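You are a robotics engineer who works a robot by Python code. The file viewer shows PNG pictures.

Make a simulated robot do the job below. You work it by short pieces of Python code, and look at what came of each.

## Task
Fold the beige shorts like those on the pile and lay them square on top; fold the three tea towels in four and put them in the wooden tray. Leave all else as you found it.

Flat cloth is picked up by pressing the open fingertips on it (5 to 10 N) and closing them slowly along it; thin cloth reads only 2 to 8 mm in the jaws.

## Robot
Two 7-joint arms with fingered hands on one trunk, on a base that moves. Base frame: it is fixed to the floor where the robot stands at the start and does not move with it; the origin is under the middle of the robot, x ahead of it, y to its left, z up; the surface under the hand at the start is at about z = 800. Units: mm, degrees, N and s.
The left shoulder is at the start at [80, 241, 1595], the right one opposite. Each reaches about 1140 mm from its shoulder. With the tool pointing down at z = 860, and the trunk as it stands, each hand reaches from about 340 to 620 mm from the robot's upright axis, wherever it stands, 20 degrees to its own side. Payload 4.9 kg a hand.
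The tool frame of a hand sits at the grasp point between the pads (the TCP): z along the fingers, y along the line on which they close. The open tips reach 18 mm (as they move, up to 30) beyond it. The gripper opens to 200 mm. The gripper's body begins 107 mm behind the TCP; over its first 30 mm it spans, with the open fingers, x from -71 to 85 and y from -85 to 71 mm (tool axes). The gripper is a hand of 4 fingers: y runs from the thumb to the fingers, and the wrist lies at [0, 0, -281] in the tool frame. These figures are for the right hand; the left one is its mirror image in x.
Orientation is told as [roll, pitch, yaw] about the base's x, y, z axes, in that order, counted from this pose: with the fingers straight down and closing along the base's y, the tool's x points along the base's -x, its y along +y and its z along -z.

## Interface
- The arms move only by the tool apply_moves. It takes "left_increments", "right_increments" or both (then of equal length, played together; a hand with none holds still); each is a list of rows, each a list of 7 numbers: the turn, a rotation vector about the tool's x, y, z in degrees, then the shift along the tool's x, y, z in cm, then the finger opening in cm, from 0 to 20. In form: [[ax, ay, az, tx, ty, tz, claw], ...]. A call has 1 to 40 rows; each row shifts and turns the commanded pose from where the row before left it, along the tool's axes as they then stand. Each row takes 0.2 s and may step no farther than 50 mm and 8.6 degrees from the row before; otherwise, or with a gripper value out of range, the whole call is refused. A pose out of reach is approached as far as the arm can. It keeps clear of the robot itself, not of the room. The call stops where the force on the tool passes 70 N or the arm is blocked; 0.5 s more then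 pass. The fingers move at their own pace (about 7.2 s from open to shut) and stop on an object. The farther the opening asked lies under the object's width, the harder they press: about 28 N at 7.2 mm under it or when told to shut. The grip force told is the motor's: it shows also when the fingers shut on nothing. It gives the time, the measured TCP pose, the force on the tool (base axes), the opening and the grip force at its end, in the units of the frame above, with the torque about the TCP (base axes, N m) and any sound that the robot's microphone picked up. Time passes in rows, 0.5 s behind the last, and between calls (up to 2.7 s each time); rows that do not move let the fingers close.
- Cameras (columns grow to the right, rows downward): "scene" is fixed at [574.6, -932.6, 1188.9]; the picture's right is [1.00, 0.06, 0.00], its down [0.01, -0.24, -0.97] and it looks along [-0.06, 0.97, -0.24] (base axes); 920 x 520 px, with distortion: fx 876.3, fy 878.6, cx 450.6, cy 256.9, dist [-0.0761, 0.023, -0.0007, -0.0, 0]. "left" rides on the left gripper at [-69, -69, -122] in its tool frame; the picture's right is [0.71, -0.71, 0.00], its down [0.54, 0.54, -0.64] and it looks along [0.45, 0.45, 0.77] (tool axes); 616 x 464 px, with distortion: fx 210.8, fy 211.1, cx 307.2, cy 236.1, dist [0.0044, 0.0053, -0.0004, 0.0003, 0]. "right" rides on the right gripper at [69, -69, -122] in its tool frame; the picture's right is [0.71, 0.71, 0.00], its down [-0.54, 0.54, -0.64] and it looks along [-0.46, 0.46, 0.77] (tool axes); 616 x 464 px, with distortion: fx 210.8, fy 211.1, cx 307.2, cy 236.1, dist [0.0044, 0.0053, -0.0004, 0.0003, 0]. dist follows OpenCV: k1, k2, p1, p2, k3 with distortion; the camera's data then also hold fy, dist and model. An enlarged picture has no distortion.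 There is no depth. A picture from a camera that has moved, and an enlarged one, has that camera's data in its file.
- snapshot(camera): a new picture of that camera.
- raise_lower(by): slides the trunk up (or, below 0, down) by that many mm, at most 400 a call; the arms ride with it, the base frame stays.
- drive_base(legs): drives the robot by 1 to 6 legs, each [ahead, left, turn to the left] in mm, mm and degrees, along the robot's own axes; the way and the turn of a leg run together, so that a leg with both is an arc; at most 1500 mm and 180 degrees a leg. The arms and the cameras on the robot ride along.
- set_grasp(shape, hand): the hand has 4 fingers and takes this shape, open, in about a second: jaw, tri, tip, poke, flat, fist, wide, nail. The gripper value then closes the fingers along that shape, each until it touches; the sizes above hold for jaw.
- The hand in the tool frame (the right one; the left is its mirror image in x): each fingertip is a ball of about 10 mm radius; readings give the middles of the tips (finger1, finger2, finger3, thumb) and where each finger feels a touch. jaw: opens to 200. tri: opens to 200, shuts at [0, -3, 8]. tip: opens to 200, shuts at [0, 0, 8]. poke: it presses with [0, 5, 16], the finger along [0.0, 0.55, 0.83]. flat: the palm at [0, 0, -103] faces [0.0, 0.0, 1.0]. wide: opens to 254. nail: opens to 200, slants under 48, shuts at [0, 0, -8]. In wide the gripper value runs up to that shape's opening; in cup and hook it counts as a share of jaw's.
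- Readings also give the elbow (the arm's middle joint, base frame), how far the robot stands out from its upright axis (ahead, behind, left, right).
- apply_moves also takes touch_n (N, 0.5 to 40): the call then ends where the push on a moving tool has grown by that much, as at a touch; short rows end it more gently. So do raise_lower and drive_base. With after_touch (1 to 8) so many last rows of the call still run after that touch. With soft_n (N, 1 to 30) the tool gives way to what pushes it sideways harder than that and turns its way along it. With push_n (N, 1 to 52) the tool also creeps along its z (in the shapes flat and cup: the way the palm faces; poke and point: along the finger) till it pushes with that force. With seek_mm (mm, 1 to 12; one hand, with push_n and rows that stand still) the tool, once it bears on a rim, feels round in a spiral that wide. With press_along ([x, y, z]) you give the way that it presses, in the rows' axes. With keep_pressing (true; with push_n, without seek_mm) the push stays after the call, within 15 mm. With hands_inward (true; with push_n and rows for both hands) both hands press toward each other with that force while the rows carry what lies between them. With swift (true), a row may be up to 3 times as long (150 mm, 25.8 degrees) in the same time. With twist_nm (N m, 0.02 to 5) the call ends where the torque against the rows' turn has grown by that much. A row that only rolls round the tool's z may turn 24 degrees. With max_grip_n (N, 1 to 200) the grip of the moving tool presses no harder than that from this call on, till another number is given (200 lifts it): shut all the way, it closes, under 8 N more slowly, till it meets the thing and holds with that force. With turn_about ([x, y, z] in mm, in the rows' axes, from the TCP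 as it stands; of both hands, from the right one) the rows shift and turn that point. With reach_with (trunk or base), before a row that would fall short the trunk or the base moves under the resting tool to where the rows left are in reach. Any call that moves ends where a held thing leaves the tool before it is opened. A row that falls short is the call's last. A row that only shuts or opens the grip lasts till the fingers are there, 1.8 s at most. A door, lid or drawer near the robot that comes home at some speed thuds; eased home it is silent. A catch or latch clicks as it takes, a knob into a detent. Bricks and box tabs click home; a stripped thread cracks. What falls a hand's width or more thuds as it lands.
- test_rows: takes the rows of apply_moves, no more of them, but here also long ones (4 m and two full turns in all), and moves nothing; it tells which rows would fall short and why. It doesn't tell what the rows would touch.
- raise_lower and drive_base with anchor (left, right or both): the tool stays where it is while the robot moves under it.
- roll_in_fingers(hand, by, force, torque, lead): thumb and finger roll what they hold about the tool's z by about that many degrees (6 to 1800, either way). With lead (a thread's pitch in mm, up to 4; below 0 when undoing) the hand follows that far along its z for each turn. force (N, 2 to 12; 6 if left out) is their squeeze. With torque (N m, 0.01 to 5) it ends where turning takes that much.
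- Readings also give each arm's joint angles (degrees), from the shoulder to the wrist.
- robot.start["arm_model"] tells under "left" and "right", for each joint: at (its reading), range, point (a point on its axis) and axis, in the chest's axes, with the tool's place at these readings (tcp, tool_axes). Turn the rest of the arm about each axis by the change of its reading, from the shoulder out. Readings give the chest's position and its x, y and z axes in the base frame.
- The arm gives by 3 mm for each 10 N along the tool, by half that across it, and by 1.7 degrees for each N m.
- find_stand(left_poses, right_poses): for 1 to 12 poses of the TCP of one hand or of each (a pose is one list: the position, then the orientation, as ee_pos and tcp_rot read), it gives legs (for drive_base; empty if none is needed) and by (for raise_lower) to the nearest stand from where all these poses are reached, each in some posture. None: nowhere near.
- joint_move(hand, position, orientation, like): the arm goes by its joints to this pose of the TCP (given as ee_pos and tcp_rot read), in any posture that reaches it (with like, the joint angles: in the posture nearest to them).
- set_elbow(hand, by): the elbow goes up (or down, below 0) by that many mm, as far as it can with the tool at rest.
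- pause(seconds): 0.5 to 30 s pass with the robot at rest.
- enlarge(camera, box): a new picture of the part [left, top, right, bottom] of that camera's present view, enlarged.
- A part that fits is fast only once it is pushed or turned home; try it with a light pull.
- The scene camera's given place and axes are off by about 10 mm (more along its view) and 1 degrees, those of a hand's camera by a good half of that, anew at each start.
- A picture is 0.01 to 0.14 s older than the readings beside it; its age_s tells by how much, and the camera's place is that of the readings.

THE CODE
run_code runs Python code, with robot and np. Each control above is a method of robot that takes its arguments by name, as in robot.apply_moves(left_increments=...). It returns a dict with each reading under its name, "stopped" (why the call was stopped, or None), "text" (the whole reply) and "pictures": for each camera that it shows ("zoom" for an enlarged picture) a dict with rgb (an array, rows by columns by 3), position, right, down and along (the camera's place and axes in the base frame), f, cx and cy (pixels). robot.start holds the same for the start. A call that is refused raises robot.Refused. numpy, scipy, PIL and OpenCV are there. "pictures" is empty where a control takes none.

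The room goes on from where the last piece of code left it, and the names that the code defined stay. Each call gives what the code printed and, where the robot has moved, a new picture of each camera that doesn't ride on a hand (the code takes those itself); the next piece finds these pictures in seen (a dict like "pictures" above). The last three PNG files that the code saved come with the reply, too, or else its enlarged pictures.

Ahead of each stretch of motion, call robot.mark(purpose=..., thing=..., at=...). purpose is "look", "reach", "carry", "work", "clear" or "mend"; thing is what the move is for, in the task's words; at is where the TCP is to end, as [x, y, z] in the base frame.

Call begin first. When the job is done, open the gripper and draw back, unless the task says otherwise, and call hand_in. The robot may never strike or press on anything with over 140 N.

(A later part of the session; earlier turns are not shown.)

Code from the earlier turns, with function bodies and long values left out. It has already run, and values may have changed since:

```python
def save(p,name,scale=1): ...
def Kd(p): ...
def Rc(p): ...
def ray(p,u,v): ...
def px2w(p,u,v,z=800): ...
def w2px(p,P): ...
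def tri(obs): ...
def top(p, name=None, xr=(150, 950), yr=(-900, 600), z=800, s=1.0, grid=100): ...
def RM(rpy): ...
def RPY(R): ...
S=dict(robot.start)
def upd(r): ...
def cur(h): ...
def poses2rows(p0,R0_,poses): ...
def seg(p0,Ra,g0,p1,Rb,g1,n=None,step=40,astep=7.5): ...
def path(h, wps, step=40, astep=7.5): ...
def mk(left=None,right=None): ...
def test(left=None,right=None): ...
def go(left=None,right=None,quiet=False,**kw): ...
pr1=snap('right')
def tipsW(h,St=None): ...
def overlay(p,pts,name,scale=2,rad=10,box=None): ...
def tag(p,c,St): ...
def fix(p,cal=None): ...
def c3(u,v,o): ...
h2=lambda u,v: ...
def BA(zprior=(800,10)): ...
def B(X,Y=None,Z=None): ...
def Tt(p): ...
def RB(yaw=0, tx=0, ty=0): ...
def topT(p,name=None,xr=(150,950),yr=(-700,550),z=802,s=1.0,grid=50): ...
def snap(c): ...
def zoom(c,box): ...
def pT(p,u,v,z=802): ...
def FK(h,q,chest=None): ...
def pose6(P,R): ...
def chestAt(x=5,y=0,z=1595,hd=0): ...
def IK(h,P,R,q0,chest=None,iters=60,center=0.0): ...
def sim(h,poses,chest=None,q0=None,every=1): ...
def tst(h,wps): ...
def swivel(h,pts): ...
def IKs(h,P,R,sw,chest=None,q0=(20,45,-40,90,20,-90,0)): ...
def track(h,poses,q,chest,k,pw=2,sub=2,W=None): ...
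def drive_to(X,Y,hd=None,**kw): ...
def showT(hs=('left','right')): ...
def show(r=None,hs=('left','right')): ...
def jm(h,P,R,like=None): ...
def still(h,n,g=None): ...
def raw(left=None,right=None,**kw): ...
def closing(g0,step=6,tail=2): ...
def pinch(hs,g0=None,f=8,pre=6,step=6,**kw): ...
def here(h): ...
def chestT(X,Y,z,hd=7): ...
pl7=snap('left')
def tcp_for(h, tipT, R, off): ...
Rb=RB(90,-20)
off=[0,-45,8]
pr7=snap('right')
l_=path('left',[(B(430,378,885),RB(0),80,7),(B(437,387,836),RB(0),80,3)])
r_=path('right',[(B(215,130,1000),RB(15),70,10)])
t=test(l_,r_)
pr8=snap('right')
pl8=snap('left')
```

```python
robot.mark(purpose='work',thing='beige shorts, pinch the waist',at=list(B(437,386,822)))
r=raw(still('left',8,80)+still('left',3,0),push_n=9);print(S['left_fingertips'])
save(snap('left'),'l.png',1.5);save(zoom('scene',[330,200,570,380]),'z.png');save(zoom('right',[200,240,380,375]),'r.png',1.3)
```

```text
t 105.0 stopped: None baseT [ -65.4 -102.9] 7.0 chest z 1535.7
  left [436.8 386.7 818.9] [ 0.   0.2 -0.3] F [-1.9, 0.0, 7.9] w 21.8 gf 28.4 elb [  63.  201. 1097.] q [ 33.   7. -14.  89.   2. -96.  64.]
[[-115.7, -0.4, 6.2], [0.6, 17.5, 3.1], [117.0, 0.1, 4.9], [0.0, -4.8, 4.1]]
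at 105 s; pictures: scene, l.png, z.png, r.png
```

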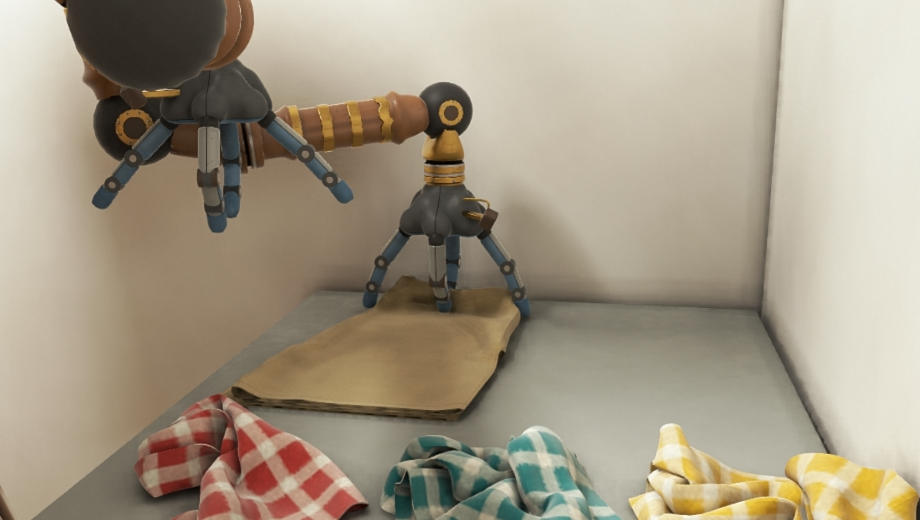

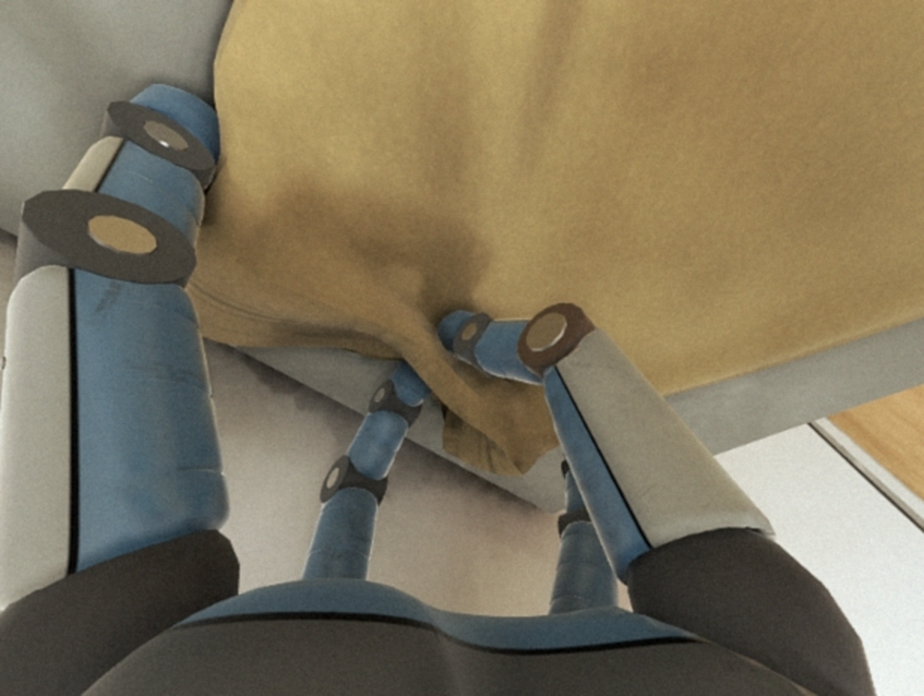

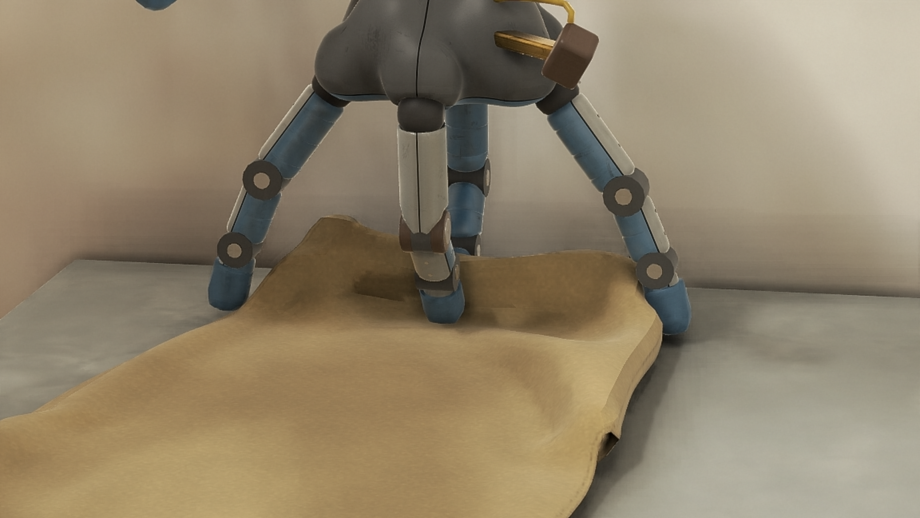

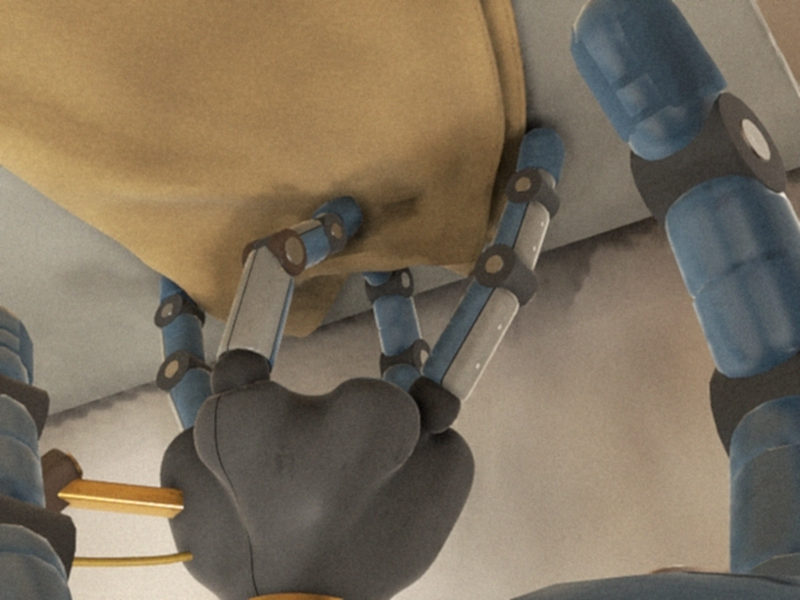

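```python
robot.mark(purpose='carry',thing='beige shorts, to the pile',at=list(B(425,-522,850)))
r_=path('right',[(B(330,-60,1020),RB(5),70,6),(B(350,-330,1020),RB(0),70,7),(B(230,-600,1020),RB(0),70,8)])
l_=path('left',[(B(440,380,860),RB(0),0,7),(B(455,335,945),RB(0),0,14)])
sim('left',l_,every=20);sim('right',r_,every=4)
t=test(l_,r_)
if 'every row' in t['text']: go(l_,r_)
pr9=snap('right');save(pr9,'r.png',1.5);save(snap('left'),'l.png',1.5);save(zoom('scene',[200,120,620,440]),'z.png')
```

```text
left [437. 386. 825.] err 0 0 q [ 33.   8. -14.  89.   2. -97.  64.] elbT [  65.  205. 1098.]
left [455. 335. 945.] err 0 0 q [  44.   11.  -34.  104.    6. -113.   75.] elbT [  74.  226. 1103.]
right [ 235.   98. 1003.] err 0 0 q [   8.   45.  -96.  115.   46. -103.    7.] elbT [ 352. -295. 1215.]
right [ 311.  -28. 1017.] err 0 0 q [  33.   48. -105.  125.   48. -103.    3.] elbT [ 350. -436. 1229.]
right [ 339. -176. 1020.] err 0 0 q [  58.   56. -116.  135.   49.  -98.   -5.] elbT [ 294. -587. 1271.]
right [ 350. -330. 1020.] err 0 0 q [  81.   68. -122.  138.   52.  -87.  -19.] elbT [ 188. -709. 1348.]
right [ 290. -465. 1020.] err 0 0 q [ 101.   81. -130.  141.   52.  -74.  -35.] elbT [  40. -767. 1437.]
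right [ 230. -600. 1020.] err 0 0 q [ 104.  104. -142.  135.   57.  -45.  -45.] elbT [  12. -771. 1610.]
every row is in reach
left fingertips at the last pose, as now bent (base frame): [[607.0, 263.0, 937.0], [493.0, 295.0, 939.0], [377.0, 291.0, 936.0], [492.0, 272.0, 938.0]]
right fingertips at the last pose, as now bent (base frame): [[11.0, -606.0, 1034.0], [160.0, -580.0, 1013.0], [300.0, -641.0, 1034.0], [150.0, -668.0, 1013.0]]
t 110.6 stopped: None baseT [ -65.4 -102.9] 7.0 chest z 1536.5
  left [454.4 334.8 942.4] [-0.2  0.  -0. ] F [0.0, 0.8, -1.8] w 21.3 gf 27.7 elb [  79.  202. 1101.] q [  29.    9.  -15.  104.    3. -113.   71.]
  right [ 230.  -600.4 1020.7] [ 0.2 -0.2  0.2] F [0.2, 0.3, 1.7] w 69.8 gf 0.0 elb [  11. -773. 1613.] q [ 104.  104. -143.  136.   56.  -44.  -44.]
at 111 s; pictures: scene, r.png, l.png, z.png
```

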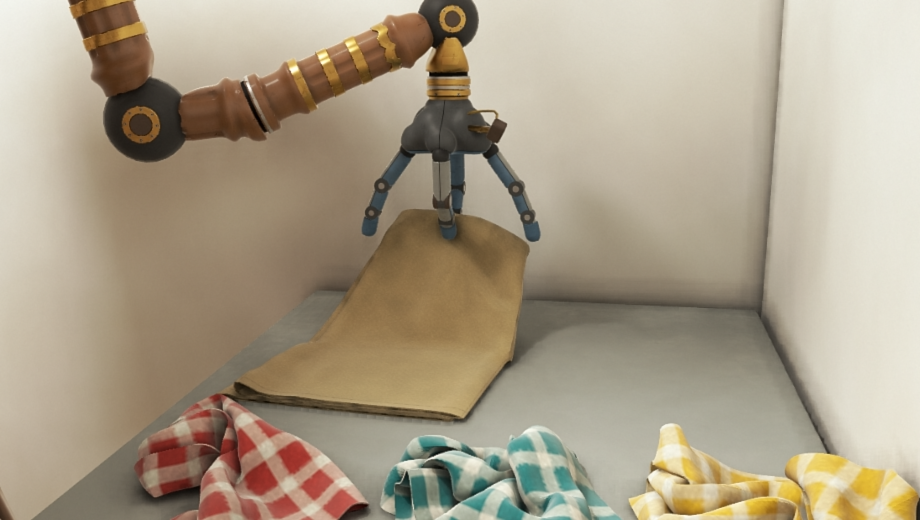

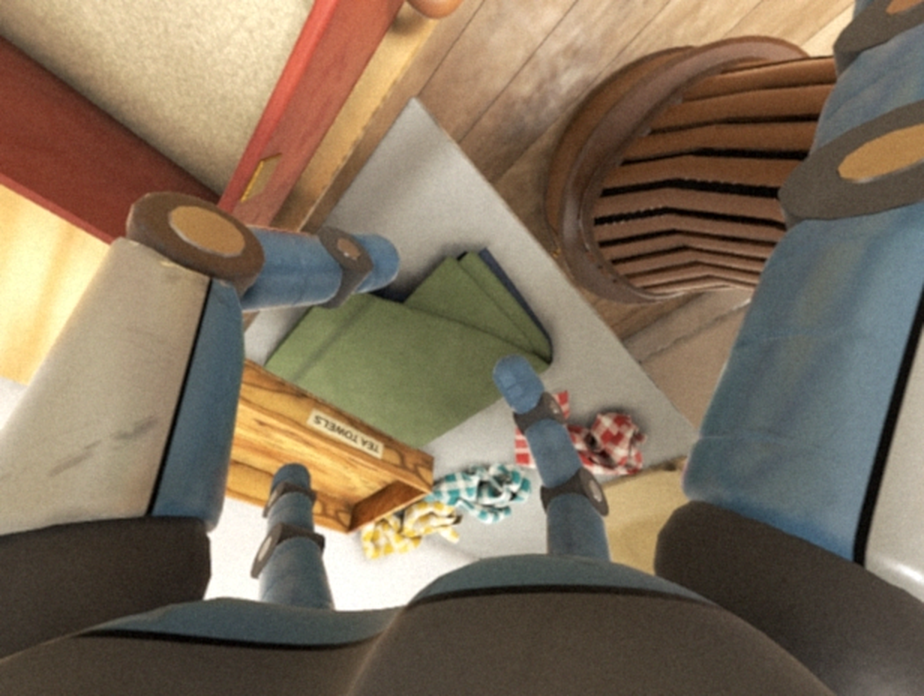

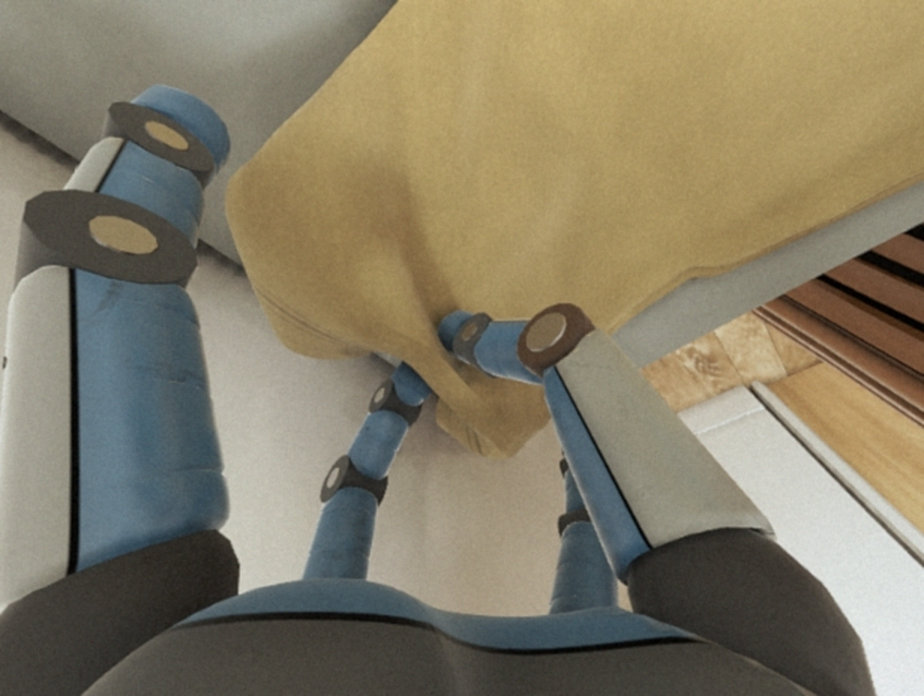

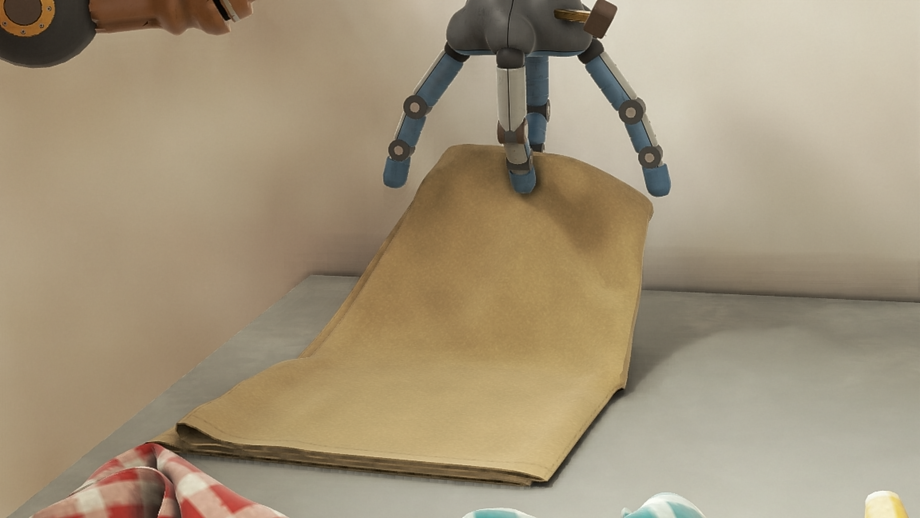

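```python
def triT(obs):
    X,e=tri([(fix(p),u,v) for p,u,v in obs]);return Tt(X).round(),np.round(e,1)
h15=lambda u,v:(u/1.5-.3,v/1.5-.3)
pairs={'clasp':((290,523),(265,178)),'waist far':((548,490),(266,366)),'waist near':((398,450),(314,306)),'hem upper':((303,370),(448,256)),'hem lower':((285,350),(466,253)),'fold far':((621,299),(422,447)),'tray top near-left':((688,238),(433,457)),'tray top far-left':((938,366),(349,532))}
for k,(a,b) in pairs.items(): print(k,triT([(pr1,*h2(*a)),(pr9,*h15(*b))]))
print('table corner',pT(pr9,*h15(415,98),800))
for uv in[(380,557),(418,487),(368,632),(362,700),(335,795)]:
    print(uv,[pT(pr1,*h2(*uv),z).round() for z in(800,900,1000,1100)])
zz=zoom('right',[130,110,400,312]);save(zz,'z.png',1.5)
topT(pr9,'a.png',xr=(180,650),yr=(-720,-280),s=2,z=830)
```

```text
clasp (array([ 287., -716.,  911.]), array([0.9, 0.9]))
waist far (array([ 553., -639.,  824.]), array([0.5, 0.5]))
waist near (array([ 382., -633.,  855.]), array([15.4, 15.4]))
hem upper (array([ 267., -573.,  825.]), array([2.1, 2.1]))
hem lower (array([ 251., -559.,  821.]), array([4.3, 4.3]))
fold far (array([ 546., -373.,  829.]), array([3., 3.]))
tray top near-left (array([ 588., -310.,  801.]), array([0.7, 0.7]))
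tray top far-left (array([ 847., -309.,  866.]), array([1., 1.]))
table corner [ 198.8 -680.1  800. ]
(380, 557) [array([ 346., -908.,  800.]), array([ 379., -759.,  900.]), array([ 413., -610., 1000.]), array([ 446., -462., 1100.])]
(418, 487) [array([ 388., -725.,  800.]), array([ 412., -618.,  900.]), array([ 436., -511., 1000.]), array([ 459., -404., 1100.])]
(368, 632) [array([  335., -1163.,   800.]), array([ 371., -956.,  900.]), array([ 407., -749., 1000.]), array([ 443., -543., 1100.])]
(362, 700) [array([  331., -1509.,   800.]), array([  368., -1223.,   900.]), array([ 405., -937., 1000.]), array([ 442., -652., 1100.])]
(335, 795) [array([  260., -2432.,   800.]), array([  313., -1936.,   900.]), array([  366., -1439.,  1000.]), array([ 419., -943., 1100.])]
at 111 s; pictures: z.png, a.png
```

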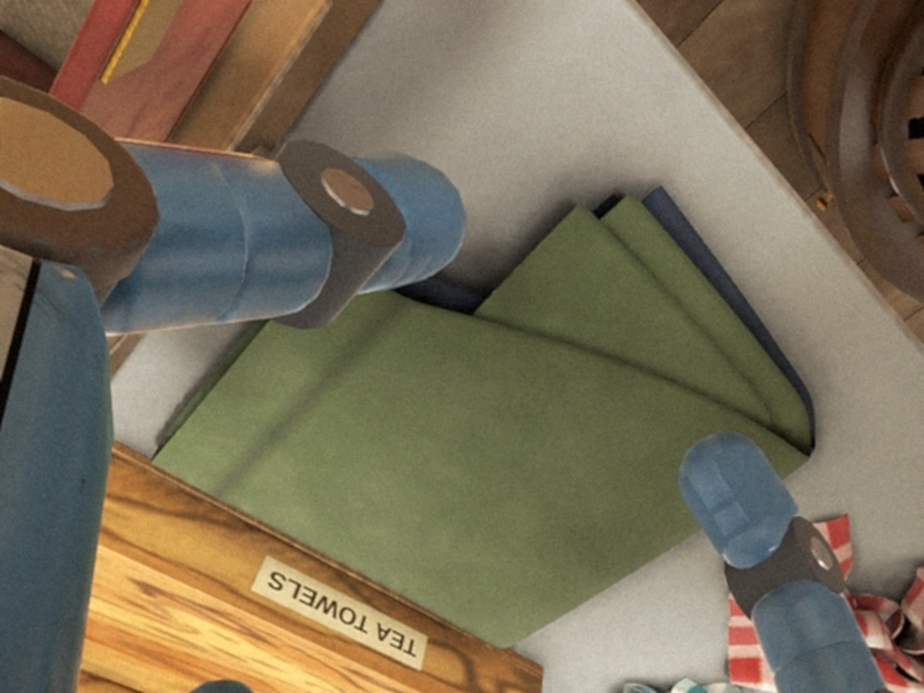

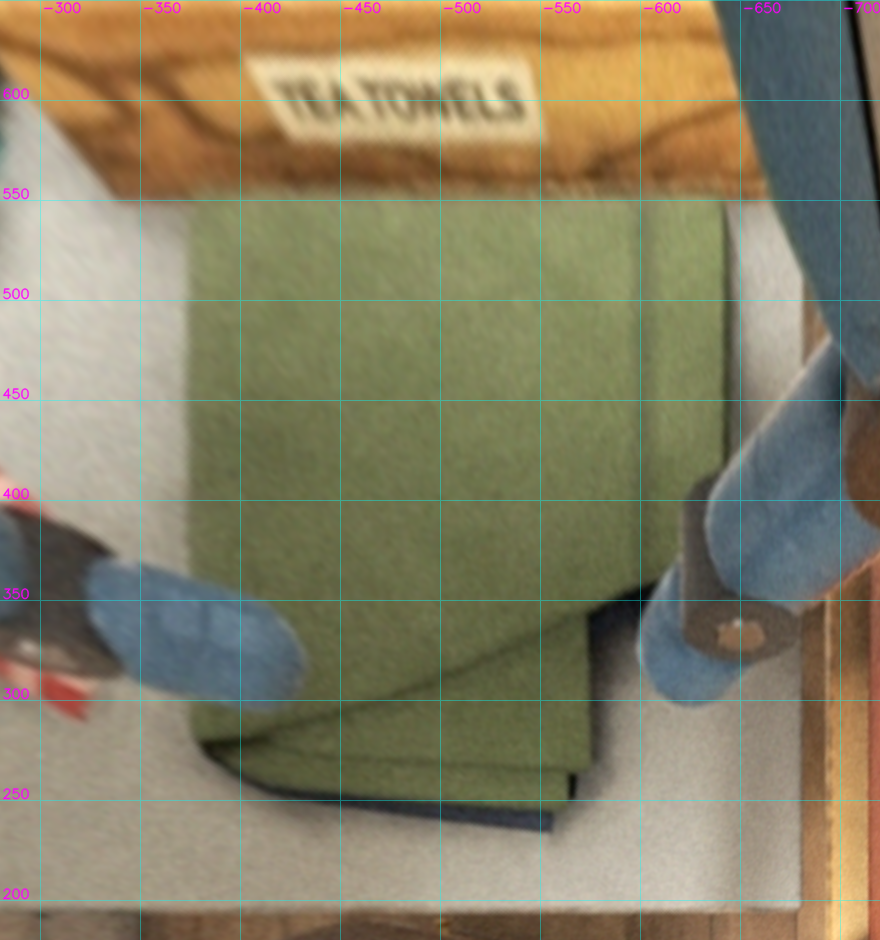

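```python
upd(robot.raise_lower(by=130));showT()
drive_to(-30,-320)
l_=path('left',[(B(480,60,1200),RB(0),0),(B(470,-100,1270),RB(0),0),(B(432,-620,1250),RB(0),0)],step=30)
sim('left',l_,every=3);print(len(l_));t=test(l_)
save(zoom('scene',[200,20,700,480]),'z.png')
```

```text
t 112.9 stopped: None baseT [ -65.4 -102.9] 7.0 chest z 1666.4
  left [ 454.7  334.  1071.8] [-0.1  0.  -0. ] F [0.5, -0.7, -2.0] w 21.1 gf 27.7 elb [  78.  205. 1231.] q [  32.    9.  -19.  104.    4. -113.   71.]
  right [ 230.6 -600.2 1150.5] [ 0.2 -0.2  0.2] F [1.3, 0.7, 1.3] w 69.8 gf 0.0 elb [  11. -773. 1742.] q [ 104.  104. -143.  136.   56.  -44.  -44.]
t 114.7 stopped: None baseT [ -33.8 -317.7] 7.0 chest z 1666.4
  left [ 490.1  115.7 1072.9] [0.1 0.  0.1] F [0.5, -1.2, -1.5] w 21.1 gf 27.8 elb [ 112.  -11. 1231.] q [  32.    9.  -19.  104.    4. -113.   71.]
  right [ 266.5 -819.3 1150. ] [ 0.4 -0.2  0.2] F [0.0, 0.0, 2.4] w 69.8 gf 0.0 elb [  47. -990. 1743.] q [ 104.  104. -143.  136.   56.  -45.  -44.]
left [ 488.  105. 1098.] err 0 0 q [  71.   21.  -70.  107.   22. -113.   89.] elbT [  92.   85. 1256.]
left [ 482.   71. 1175.] err 0 0 q [  73.   40.  -85.  115.   44. -112.  114.] elbT [ 109.  203. 1330.]
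left [ 477.    7. 1223.] err 0 0 q [  66.   49.  -88.  121.   54. -111.  130.] elbT [ 154.  234. 1376.]
left [ 472.  -73. 1258.] err 0 0 q [  56.   54.  -87.  125.   60. -111.  145.] elbT [ 218.  228. 1408.]
left [ 466. -158. 1268.] err 0 0 q [  45.   54.  -86.  125.   61. -113.  156.] elbT [ 274.  182. 1407.]
left [ 459. -244. 1264.] err 0 0 q [  33.   53.  -84.  122.   60. -113.  165.] elbT [ 322.  120. 1404.]
left [ 453. -331. 1261.] err 3 1 q [  20.   52.  -80.  117.   58. -113.  169.] elbT [ 353.   49. 1398.]
left [ 447. -418. 1258.] err 10 3 q [   7.   49.  -74.  109.   54. -113.  169.] elbT [ 363.  -32. 1385.]
left [ 440. -504. 1254.] err 12 3 q [  -8.   48.  -65.  100.   49. -113.  169.] elbT [ 362. -118. 1382.]
left [ 434. -591. 1251.] err 7 1 q [ -23.   49.  -55.   88.   43. -113.  169.] elbT [ 347. -208. 1391.]
left [ 432. -620. 1250.] err 3 1 q [ -29.   50.  -52.   84.   41. -113.  169.] elbT [ 338. -238. 1397.]
29
every row is in reach
left fingertips at the last pose, as now bent (base frame): [[468.0, -680.0, 1246.0], [354.0, -648.0, 1249.0], [239.0, -652.0, 1246.0], [353.0, -671.0, 1248.0]]
at 115 s; pictures: scene, z.png
```

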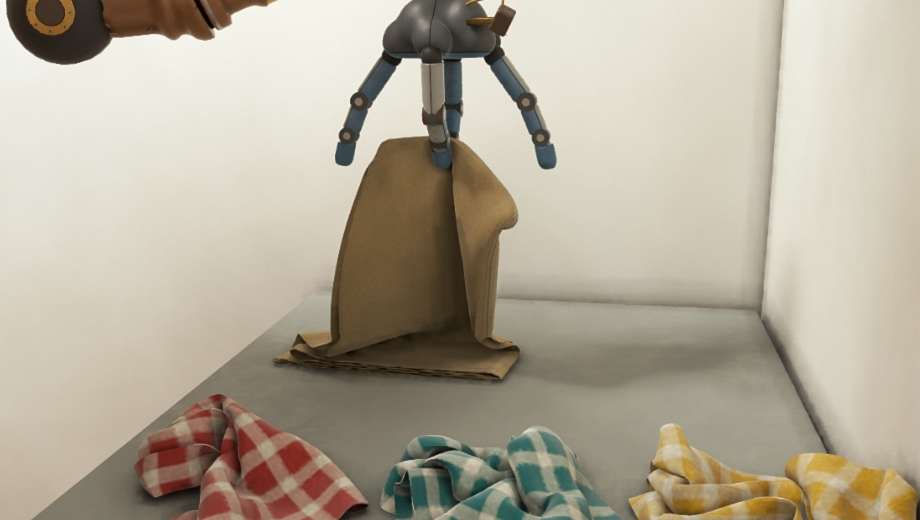

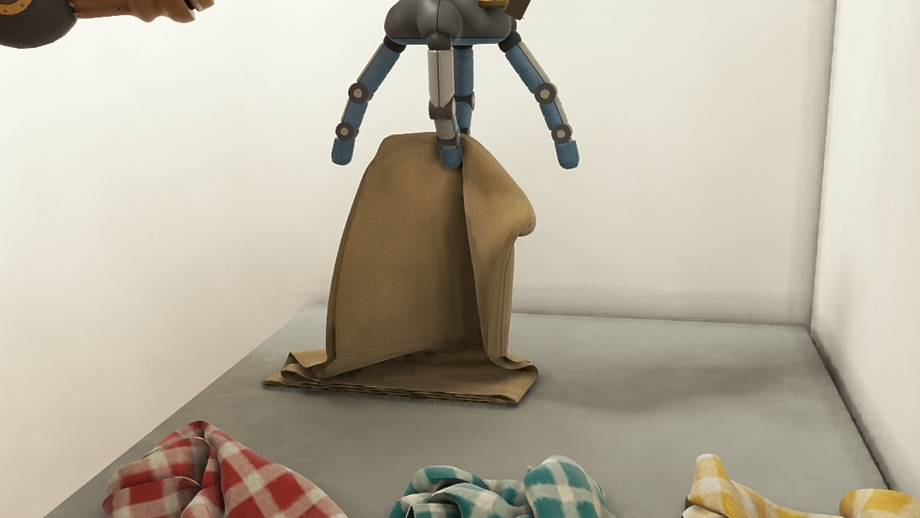

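```python
q0=S['left_joint angles']
for z,hd in[(1816,7),(1750,-10),(1700,-15)]:
    print(z,hd);ch=chestT(-34,-318,z,hd)
    q,*_=IKs('left',B(490,100,1230),RB(0),25,ch,q0)
    l_=seg(B(490,100,1230),RB(0),0,B(480,-60,1255),RB(0),0,6)+seg(B(480,-60,1255),RB(0),0,B(432,-620,1240),RB(0),0,18)+seg(B(432,-620,1240),RB(0),0,B(432,-280,930),RB(0),0,12)+seg(B(432,-280,930),RB(0),0,B(432,-525,855),RB(0),0,6)
    sim('left',l_,ch,q,every=6)
```

```text
1816 7
left [ 488.   73. 1234.] err 0 0 q [  70.   21.  -74.  106.   22. -111.   94.] elbT [  89.   88. 1403.]
left [ 477.  -91. 1254.] err 0 0 q [  60.   24.  -85.  113.   26. -113.  119.] elbT [ 123.   84. 1409.]
left [ 461. -278. 1249.] err 0 0 q [  29.   24.  -77.  108.   25. -112.  139.] elbT [ 189.   12. 1412.]
left [ 445. -464. 1244.] err 0 0 q [  -4.   33.  -66.   92.   32. -105.  158.] elbT [ 273.  -94. 1453.]
left [ 432. -592. 1214.] err 0 0 q [-25.  42. -61.  72.  36. -95. 164.] elbT [ 297. -199. 1496.]
left [ 432. -422. 1059.] err 0 0 q [  1.  24. -72.  76.  23. -85. 149.] elbT [ 210.  -79. 1414.]
left [ 432. -321.  917.] err 0 0 q [  9.  20. -74.  59.  21. -66. 138.] elbT [ 179.  -61. 1400.]
left [ 432. -525.  855.] err 43 5 q [-47.  38. -64.  11.  52. -40. 145.] elbT [ 212. -285. 1478.]
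1750 -10
left [ 488.   73. 1234.] err 0 0 q [ 104.   35.  -93.  121.   39. -113.  107.] elbT [ 106.  166. 1384.]
left [ 477.  -91. 1254.] err 0 0 q [  87.   40. -100.  128.   43. -113.  136.] elbT [ 185.  171. 1402.]
left [ 461. -278. 1249.] err 0 0 q [  57.   39.  -96.  124.   42. -113.  160.] elbT [ 300.   81. 1398.]
left [ 445. -464. 1244.] err 1 0 q [  21.   36.  -77.  109.   38. -113.  170.] elbT [ 353.  -81. 1393.]
left [ 432. -592. 1214.] err 0 0 q [  -7.   33.  -55.   91.   28. -110.  167.] elbT [ 325. -205. 1390.]
left [ 432. -422. 1059.] err 0 0 q [  27.    7.  -66.   97.    7. -100.  140.] elbT [ 161. -109. 1309.]
left [ 432. -321.  917.] err 0 0 q [ 41.  -7. -57.  84.  -6. -81. 116.] elbT [  75. -138. 1303.]
left [ 432. -525.  855.] err 0 0 q [-12.  29. -64.  44.  30. -61. 158.] elbT [ 283. -215. 1368.]
1700 -15
left [ 488.   73. 1234.] err 0 0 q [ -71.  -44.   87.  126.   49. -113.  115.] elbT [ 121.  210. 1379.]
left [ 477.  -91. 1254.] err 0 0 q [ -89.  -48.   81.  134.   53. -113.  144.] elbT [ 221.  205. 1397.]
left [ 461. -278. 1249.] err 30 6 q [-103.  -36.   78.  135.   41. -113.  156.] elbT [ 259.  103. 1334.]
left [ 445. -464. 1244.] err 0 0 q [ -91.   47.   84.  116.  -52. -111.   90.] elbT [  51. -433. 1400.]
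left [ 432. -592. 1214.] err 0 0 q [ -91.   52.   81.   98.  -53. -103.  105.] elbT [  45. -457. 1429.]
left [ 432. -422. 1059.] err 0 0 q [-101.   37.  103.  106.  -36.  -95.   96.] elbT [  23. -353. 1335.]
left [ 432. -321.  917.] err 0 0 q [-103.   31.  120.   96.  -27.  -80.   89.] elbT [  32. -309. 1307.]
left [ 432. -525.  855.] err 0 0 q [-83.  36.  96.  62. -41. -65. 111.] elbT [ 105. -369. 1338.]
at 115 s; pictures: none, as the robot has not moved
```

```python
upd(robot.raise_lower(by=145));showT()
ps3=snap('scene');save(snap('left'),'l.png',1.5);save(snap('right'),'r.png',1.5)
```

```text
t 118.8 stopped: None baseT [ -33.8 -317.7] 7.0 chest z 1811.3
  left [ 490.1  117.1 1216.8] [-0.1  0.  -0. ] F [-1.1, -1.3, -2.9] w 21.0 gf 27.9 elb [ 112.  -11. 1376.] q [  32.    9.  -19.  104.    3. -113.   71.]
  right [ 266.9 -817.8 1295.1] [ 0.2 -0.2  0.2] F [-0.5, 0.2, 1.9] w 69.8 gf 0.1 elb [  47. -990. 1887.] q [ 104.  104. -143.  136.   56.  -44.  -44.]
at 119 s; pictures: scene, l.png, r.png
```

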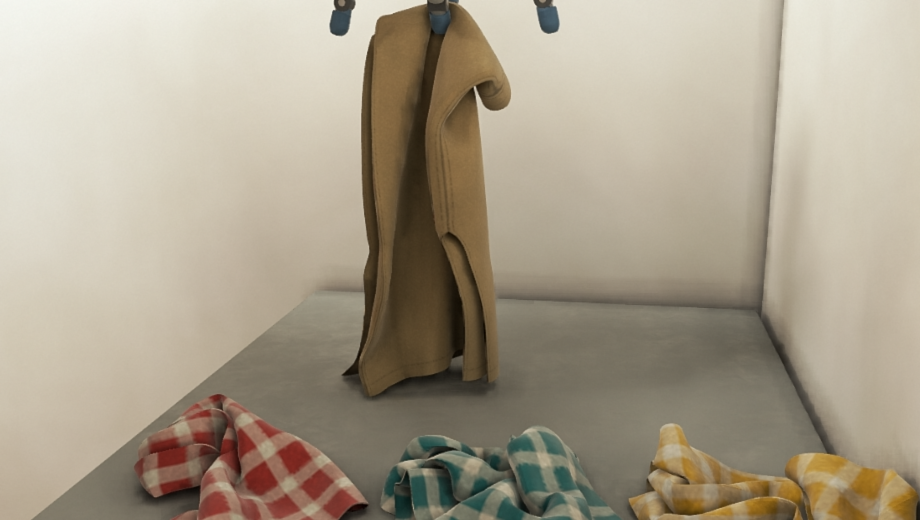

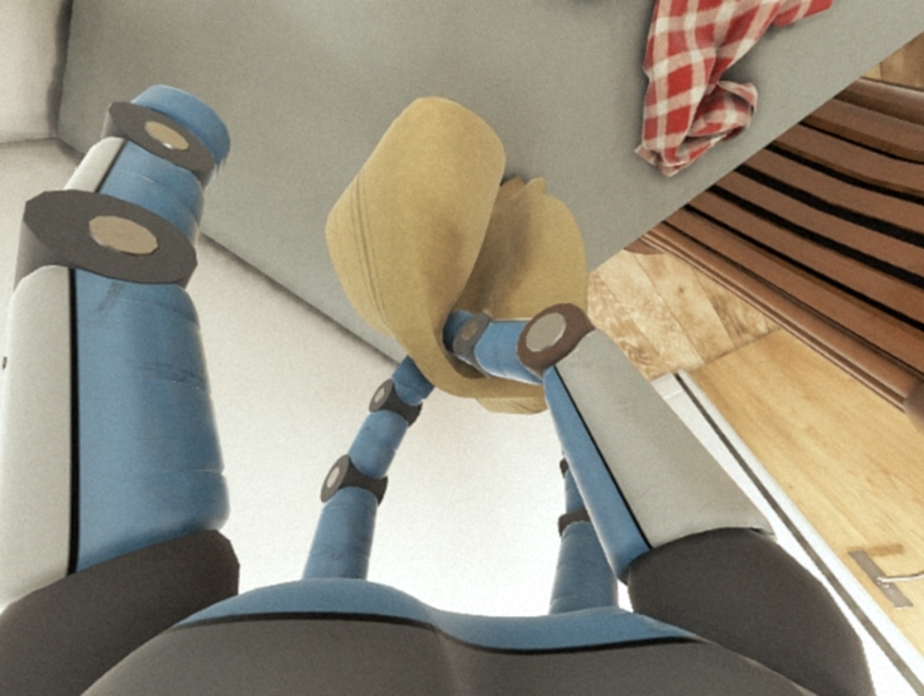

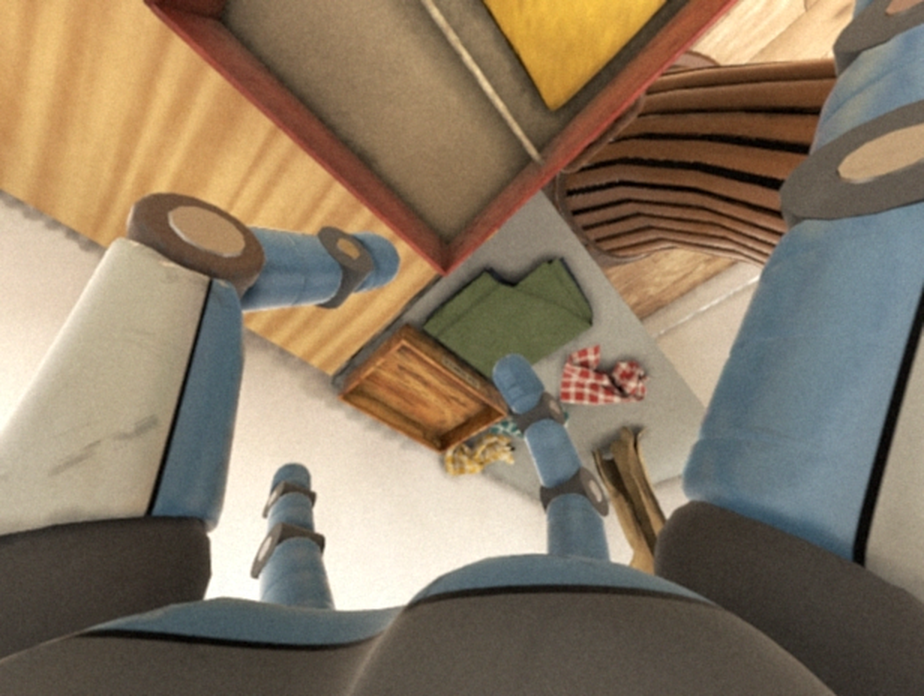

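```python
zs=zoom('scene',[300,280,560,426]);save(zs,'z.png')
zr=zoom('right',[360,265,480,355]);save(zr,'r.png',1.5)
for uv in[(370,395),(342,376),(430,376),(465,380),(494,381)]: print(uv,[pT(ps3,*uv,z).round() for z in(802,820,840)])
```

```text
(370, 395) [array([414.,  61., 802.]), array([426.,  19., 820.]), array([440., -28., 840.])]
(342, 376) [array([364., 112., 802.]), array([379.,  68., 820.]), array([395.,  18., 840.])]
(430, 376) [array([469., 130., 802.]), array([479.,  85., 820.]), array([490.,  35., 840.])]
(465, 380) [array([513., 124., 802.]), array([521.,  79., 820.]), array([529.,  30., 840.])]
(494, 381) [array([547., 127., 802.]), array([553.,  82., 820.]), array([560.,  32., 840.])]
at 122 s; pictures: z.png, r.png
```

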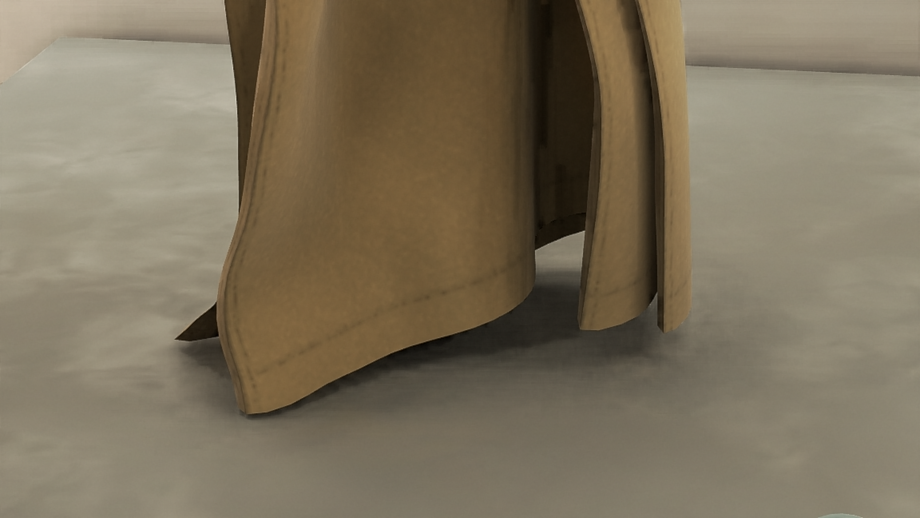

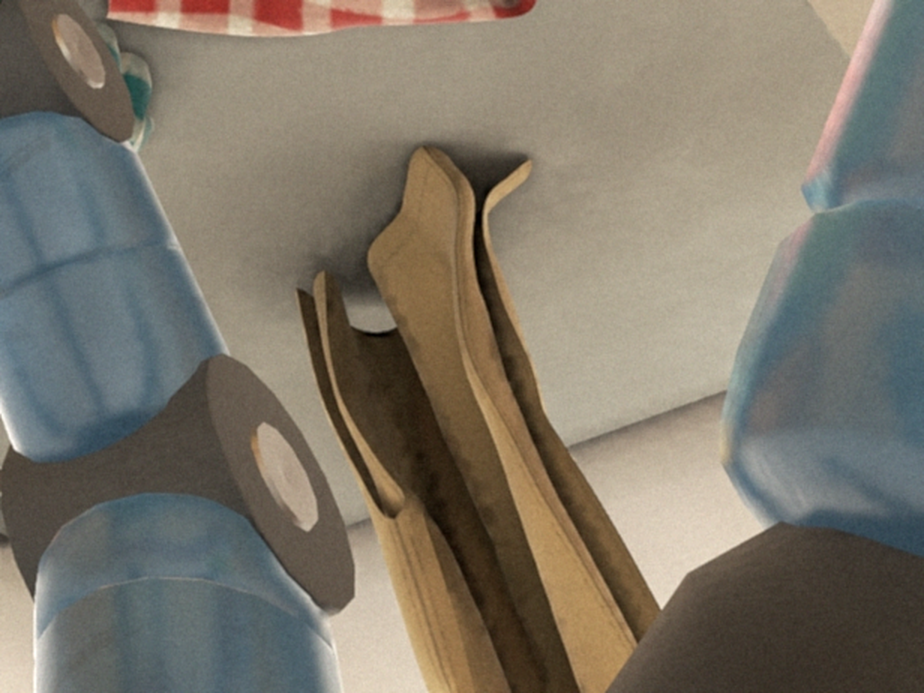

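```python
l_=path('left',[(B(600,150,1245),RB(40),0,6),(B(735,185,1240),RB(80),0,7),(None,None,0,3),(B(680,215,1190),RB(80),0,3),(B(520,232,1030),RB(80),0,8),(B(385,245,895),RB(80),0,7)])
sim('left',l_,every=3);print(len(l_));t=test(l_)
```

```text
left [ 508.  123. 1221.] err 0 0 q [  30.   12.  -18.  101.    4. -112.   79.] elbT [ 131.   -1. 1383.]
left [ 563.  139. 1236.] err 0 0 q [  26.   20.  -16.   92.    6. -111.  100.] elbT [ 181.   22. 1404.]
left [ 619.  155. 1244.] err 0 0 q [  22.   27.  -12.   82.    6. -109.  119.] elbT [ 232.   37. 1433.]
left [ 677.  170. 1242.] err 0 0 q [  18.   35.   -8.   68.    5. -103.  136.] elbT [ 285.   46. 1471.]
left [ 735.  185. 1240.] err 0 0 q [ 15.  45.  -5.  49.   3. -95. 152.] elbT [ 342.   53. 1527.]
left [ 735.  185. 1240.] err 0 0 q [ 15.  45.  -5.  49.   3. -95. 152.] elbT [ 342.   53. 1527.]
left [ 680.  215. 1190.] err 0 0 q [ 19.  38.  -4.  56.   3. -94. 148.] elbT [ 296.   58. 1485.]
left [ 620.  221. 1130.] err 0 0 q [ 21.  30.  -4.  62.   2. -91. 145.] elbT [ 245.   48. 1443.]
left [ 560.  228. 1070.] err 0 0 q [ 24.  23.  -4.  64.   2. -87. 142.] elbT [ 198.   35. 1415.]
left [ 501.  234. 1011.] err 0 0 q [ 27.  17.  -3.  64.   1. -81. 138.] elbT [ 159.   23. 1396.]
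left [443. 239. 953.] err 0 0 q [ 31.  13.  -2.  61.   0. -74. 134.] elbT [ 130.   13. 1385.]
left [385. 245. 895.] err 0 0 q [ 34.  11.  -0.  55.   0. -66. 129.] elbT [ 111.   10. 1380.]
34
every row is in reach
left fingertips at the last pose, as now bent (base frame): [[446.0, 308.0, 889.0], [395.0, 201.0, 892.0], [379.0, 87.0, 889.0], [417.0, 195.0, 891.0]]
at 122 s; pictures: scene
```

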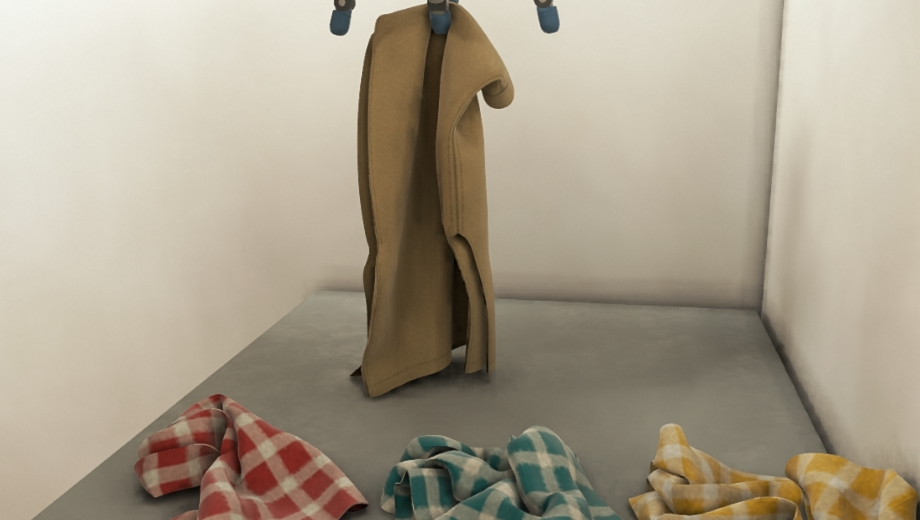

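```python
robot.mark(purpose='mend',thing='beige shorts, lay them flat for a two-hand hold',at=list(B(370,247,825)))
go(l_)
save(zoom('scene',[250,180,730,480]),'z.png');save(snap('left'),'l.png',1.5)
```

```text
t 129.6 stopped: None baseT [ -33.8 -317.7] 7.0 chest z 1812.0
  left [384.8 245.4 895.3] [-0.1  0.  79.9] F [1.0, -0.8, -0.1] w 20.8 gf 28.0 elb [ 110.    7. 1379.] q [ 32.  10.   2.  56.  -0. -66. 128.]
at 130 s; pictures: scene, z.png, l.png
```

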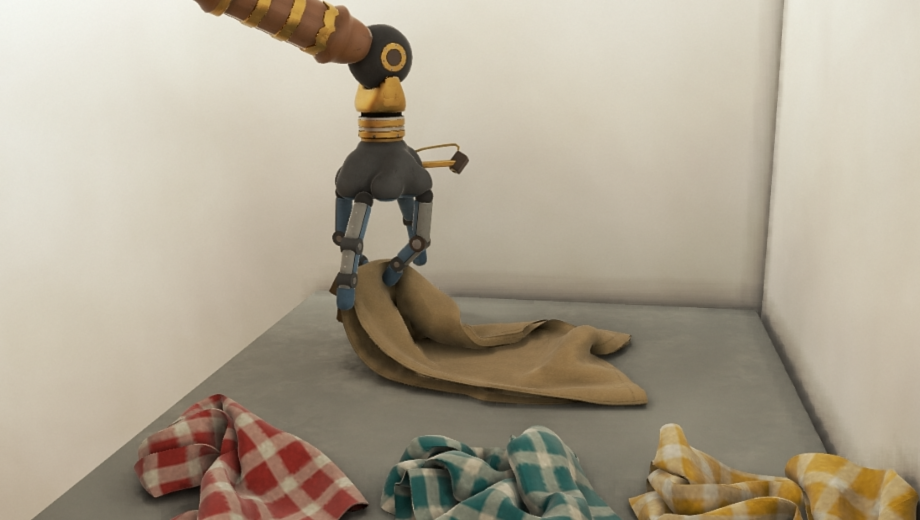

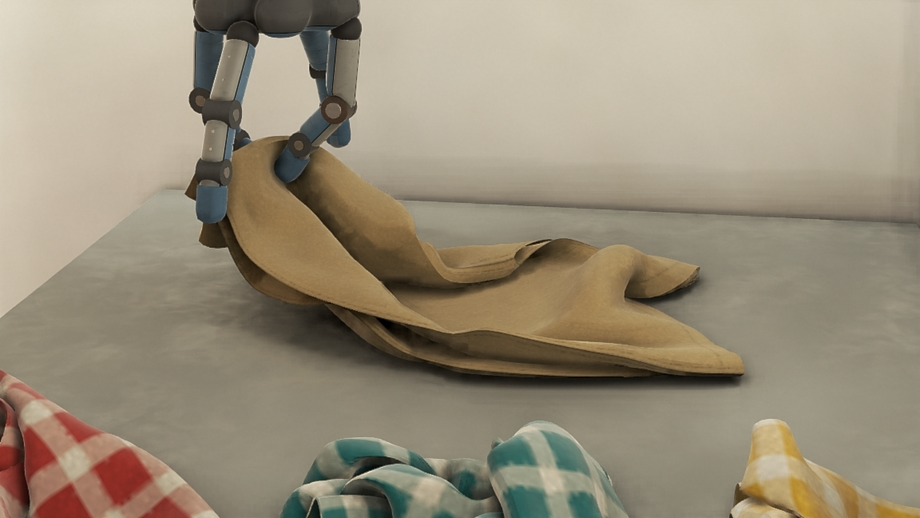

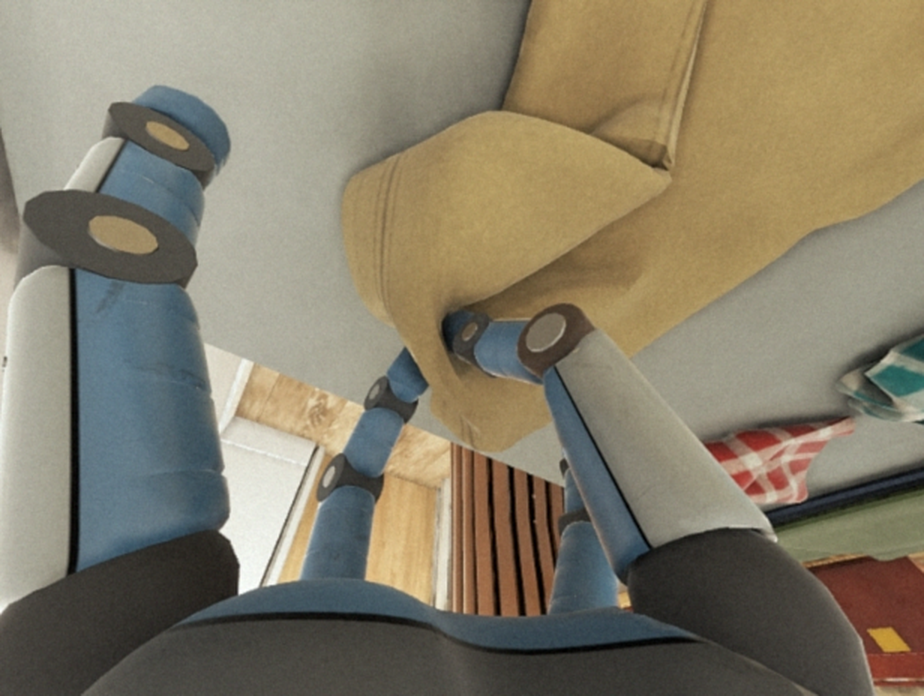

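```python
l_=path('left',[(B(300,252,885),RB(80),0,5),(B(312,251,850),RB(80),0,2),(B(335,250,828),RB(80),0,3)])
sim('left',l_,every=30);go(l_)
robot.mark(purpose='clear',thing='beige shorts',at=list(B(335,250,1010)))
l_=path('left',[(B(335,250,829),None,70,10),(B(335,250,900),None,70,3),(B(330,235,1010),None,60,4)])
go(l_)
save(zoom('scene',[250,200,730,480]),'z.png');pl10=snap('left');save(pl10,'l.png',1.5);topT(pl10,'a.png',xr=(180,780),yr=(-50,480),s=1.8,z=812)
```

```text
left [368. 247. 893.] err 0 0 q [ 33.   9.   3.  57.  -0. -66. 127.] elbT [ 101.    2. 1377.]
left [335. 250. 828.] err 0 0 q [ 36.  13.   4.  40.  -1. -54. 124.] elbT [ 121.   29. 1387.]
t 132.8 stopped: None baseT [ -33.8 -317.7] 7.0 chest z 1812.1
  left [334.5 250.9 829.1] [ 0.3  0.  80.4] F [-1.6, 0.2, 3.8] w 20.8 gf 28.2 elb [ 120.   27. 1385.] q [ 35.  13.   6.  41.  -2. -54. 124.]
t 137.5 stopped: None baseT [ -33.8 -317.7] 7.0 chest z 1812.0
  left [ 330.2  233.8 1009.6] [ 0.  -0.2 80.4] F [-1.0, 0.0, 0.8] w 59.5 gf 0.0 elb [  35.  -51. 1364.] q [ 32.  -2.   5.  88.   0. -85. 126.]
at 137 s; pictures: scene, z.png, l.png, a.png
```

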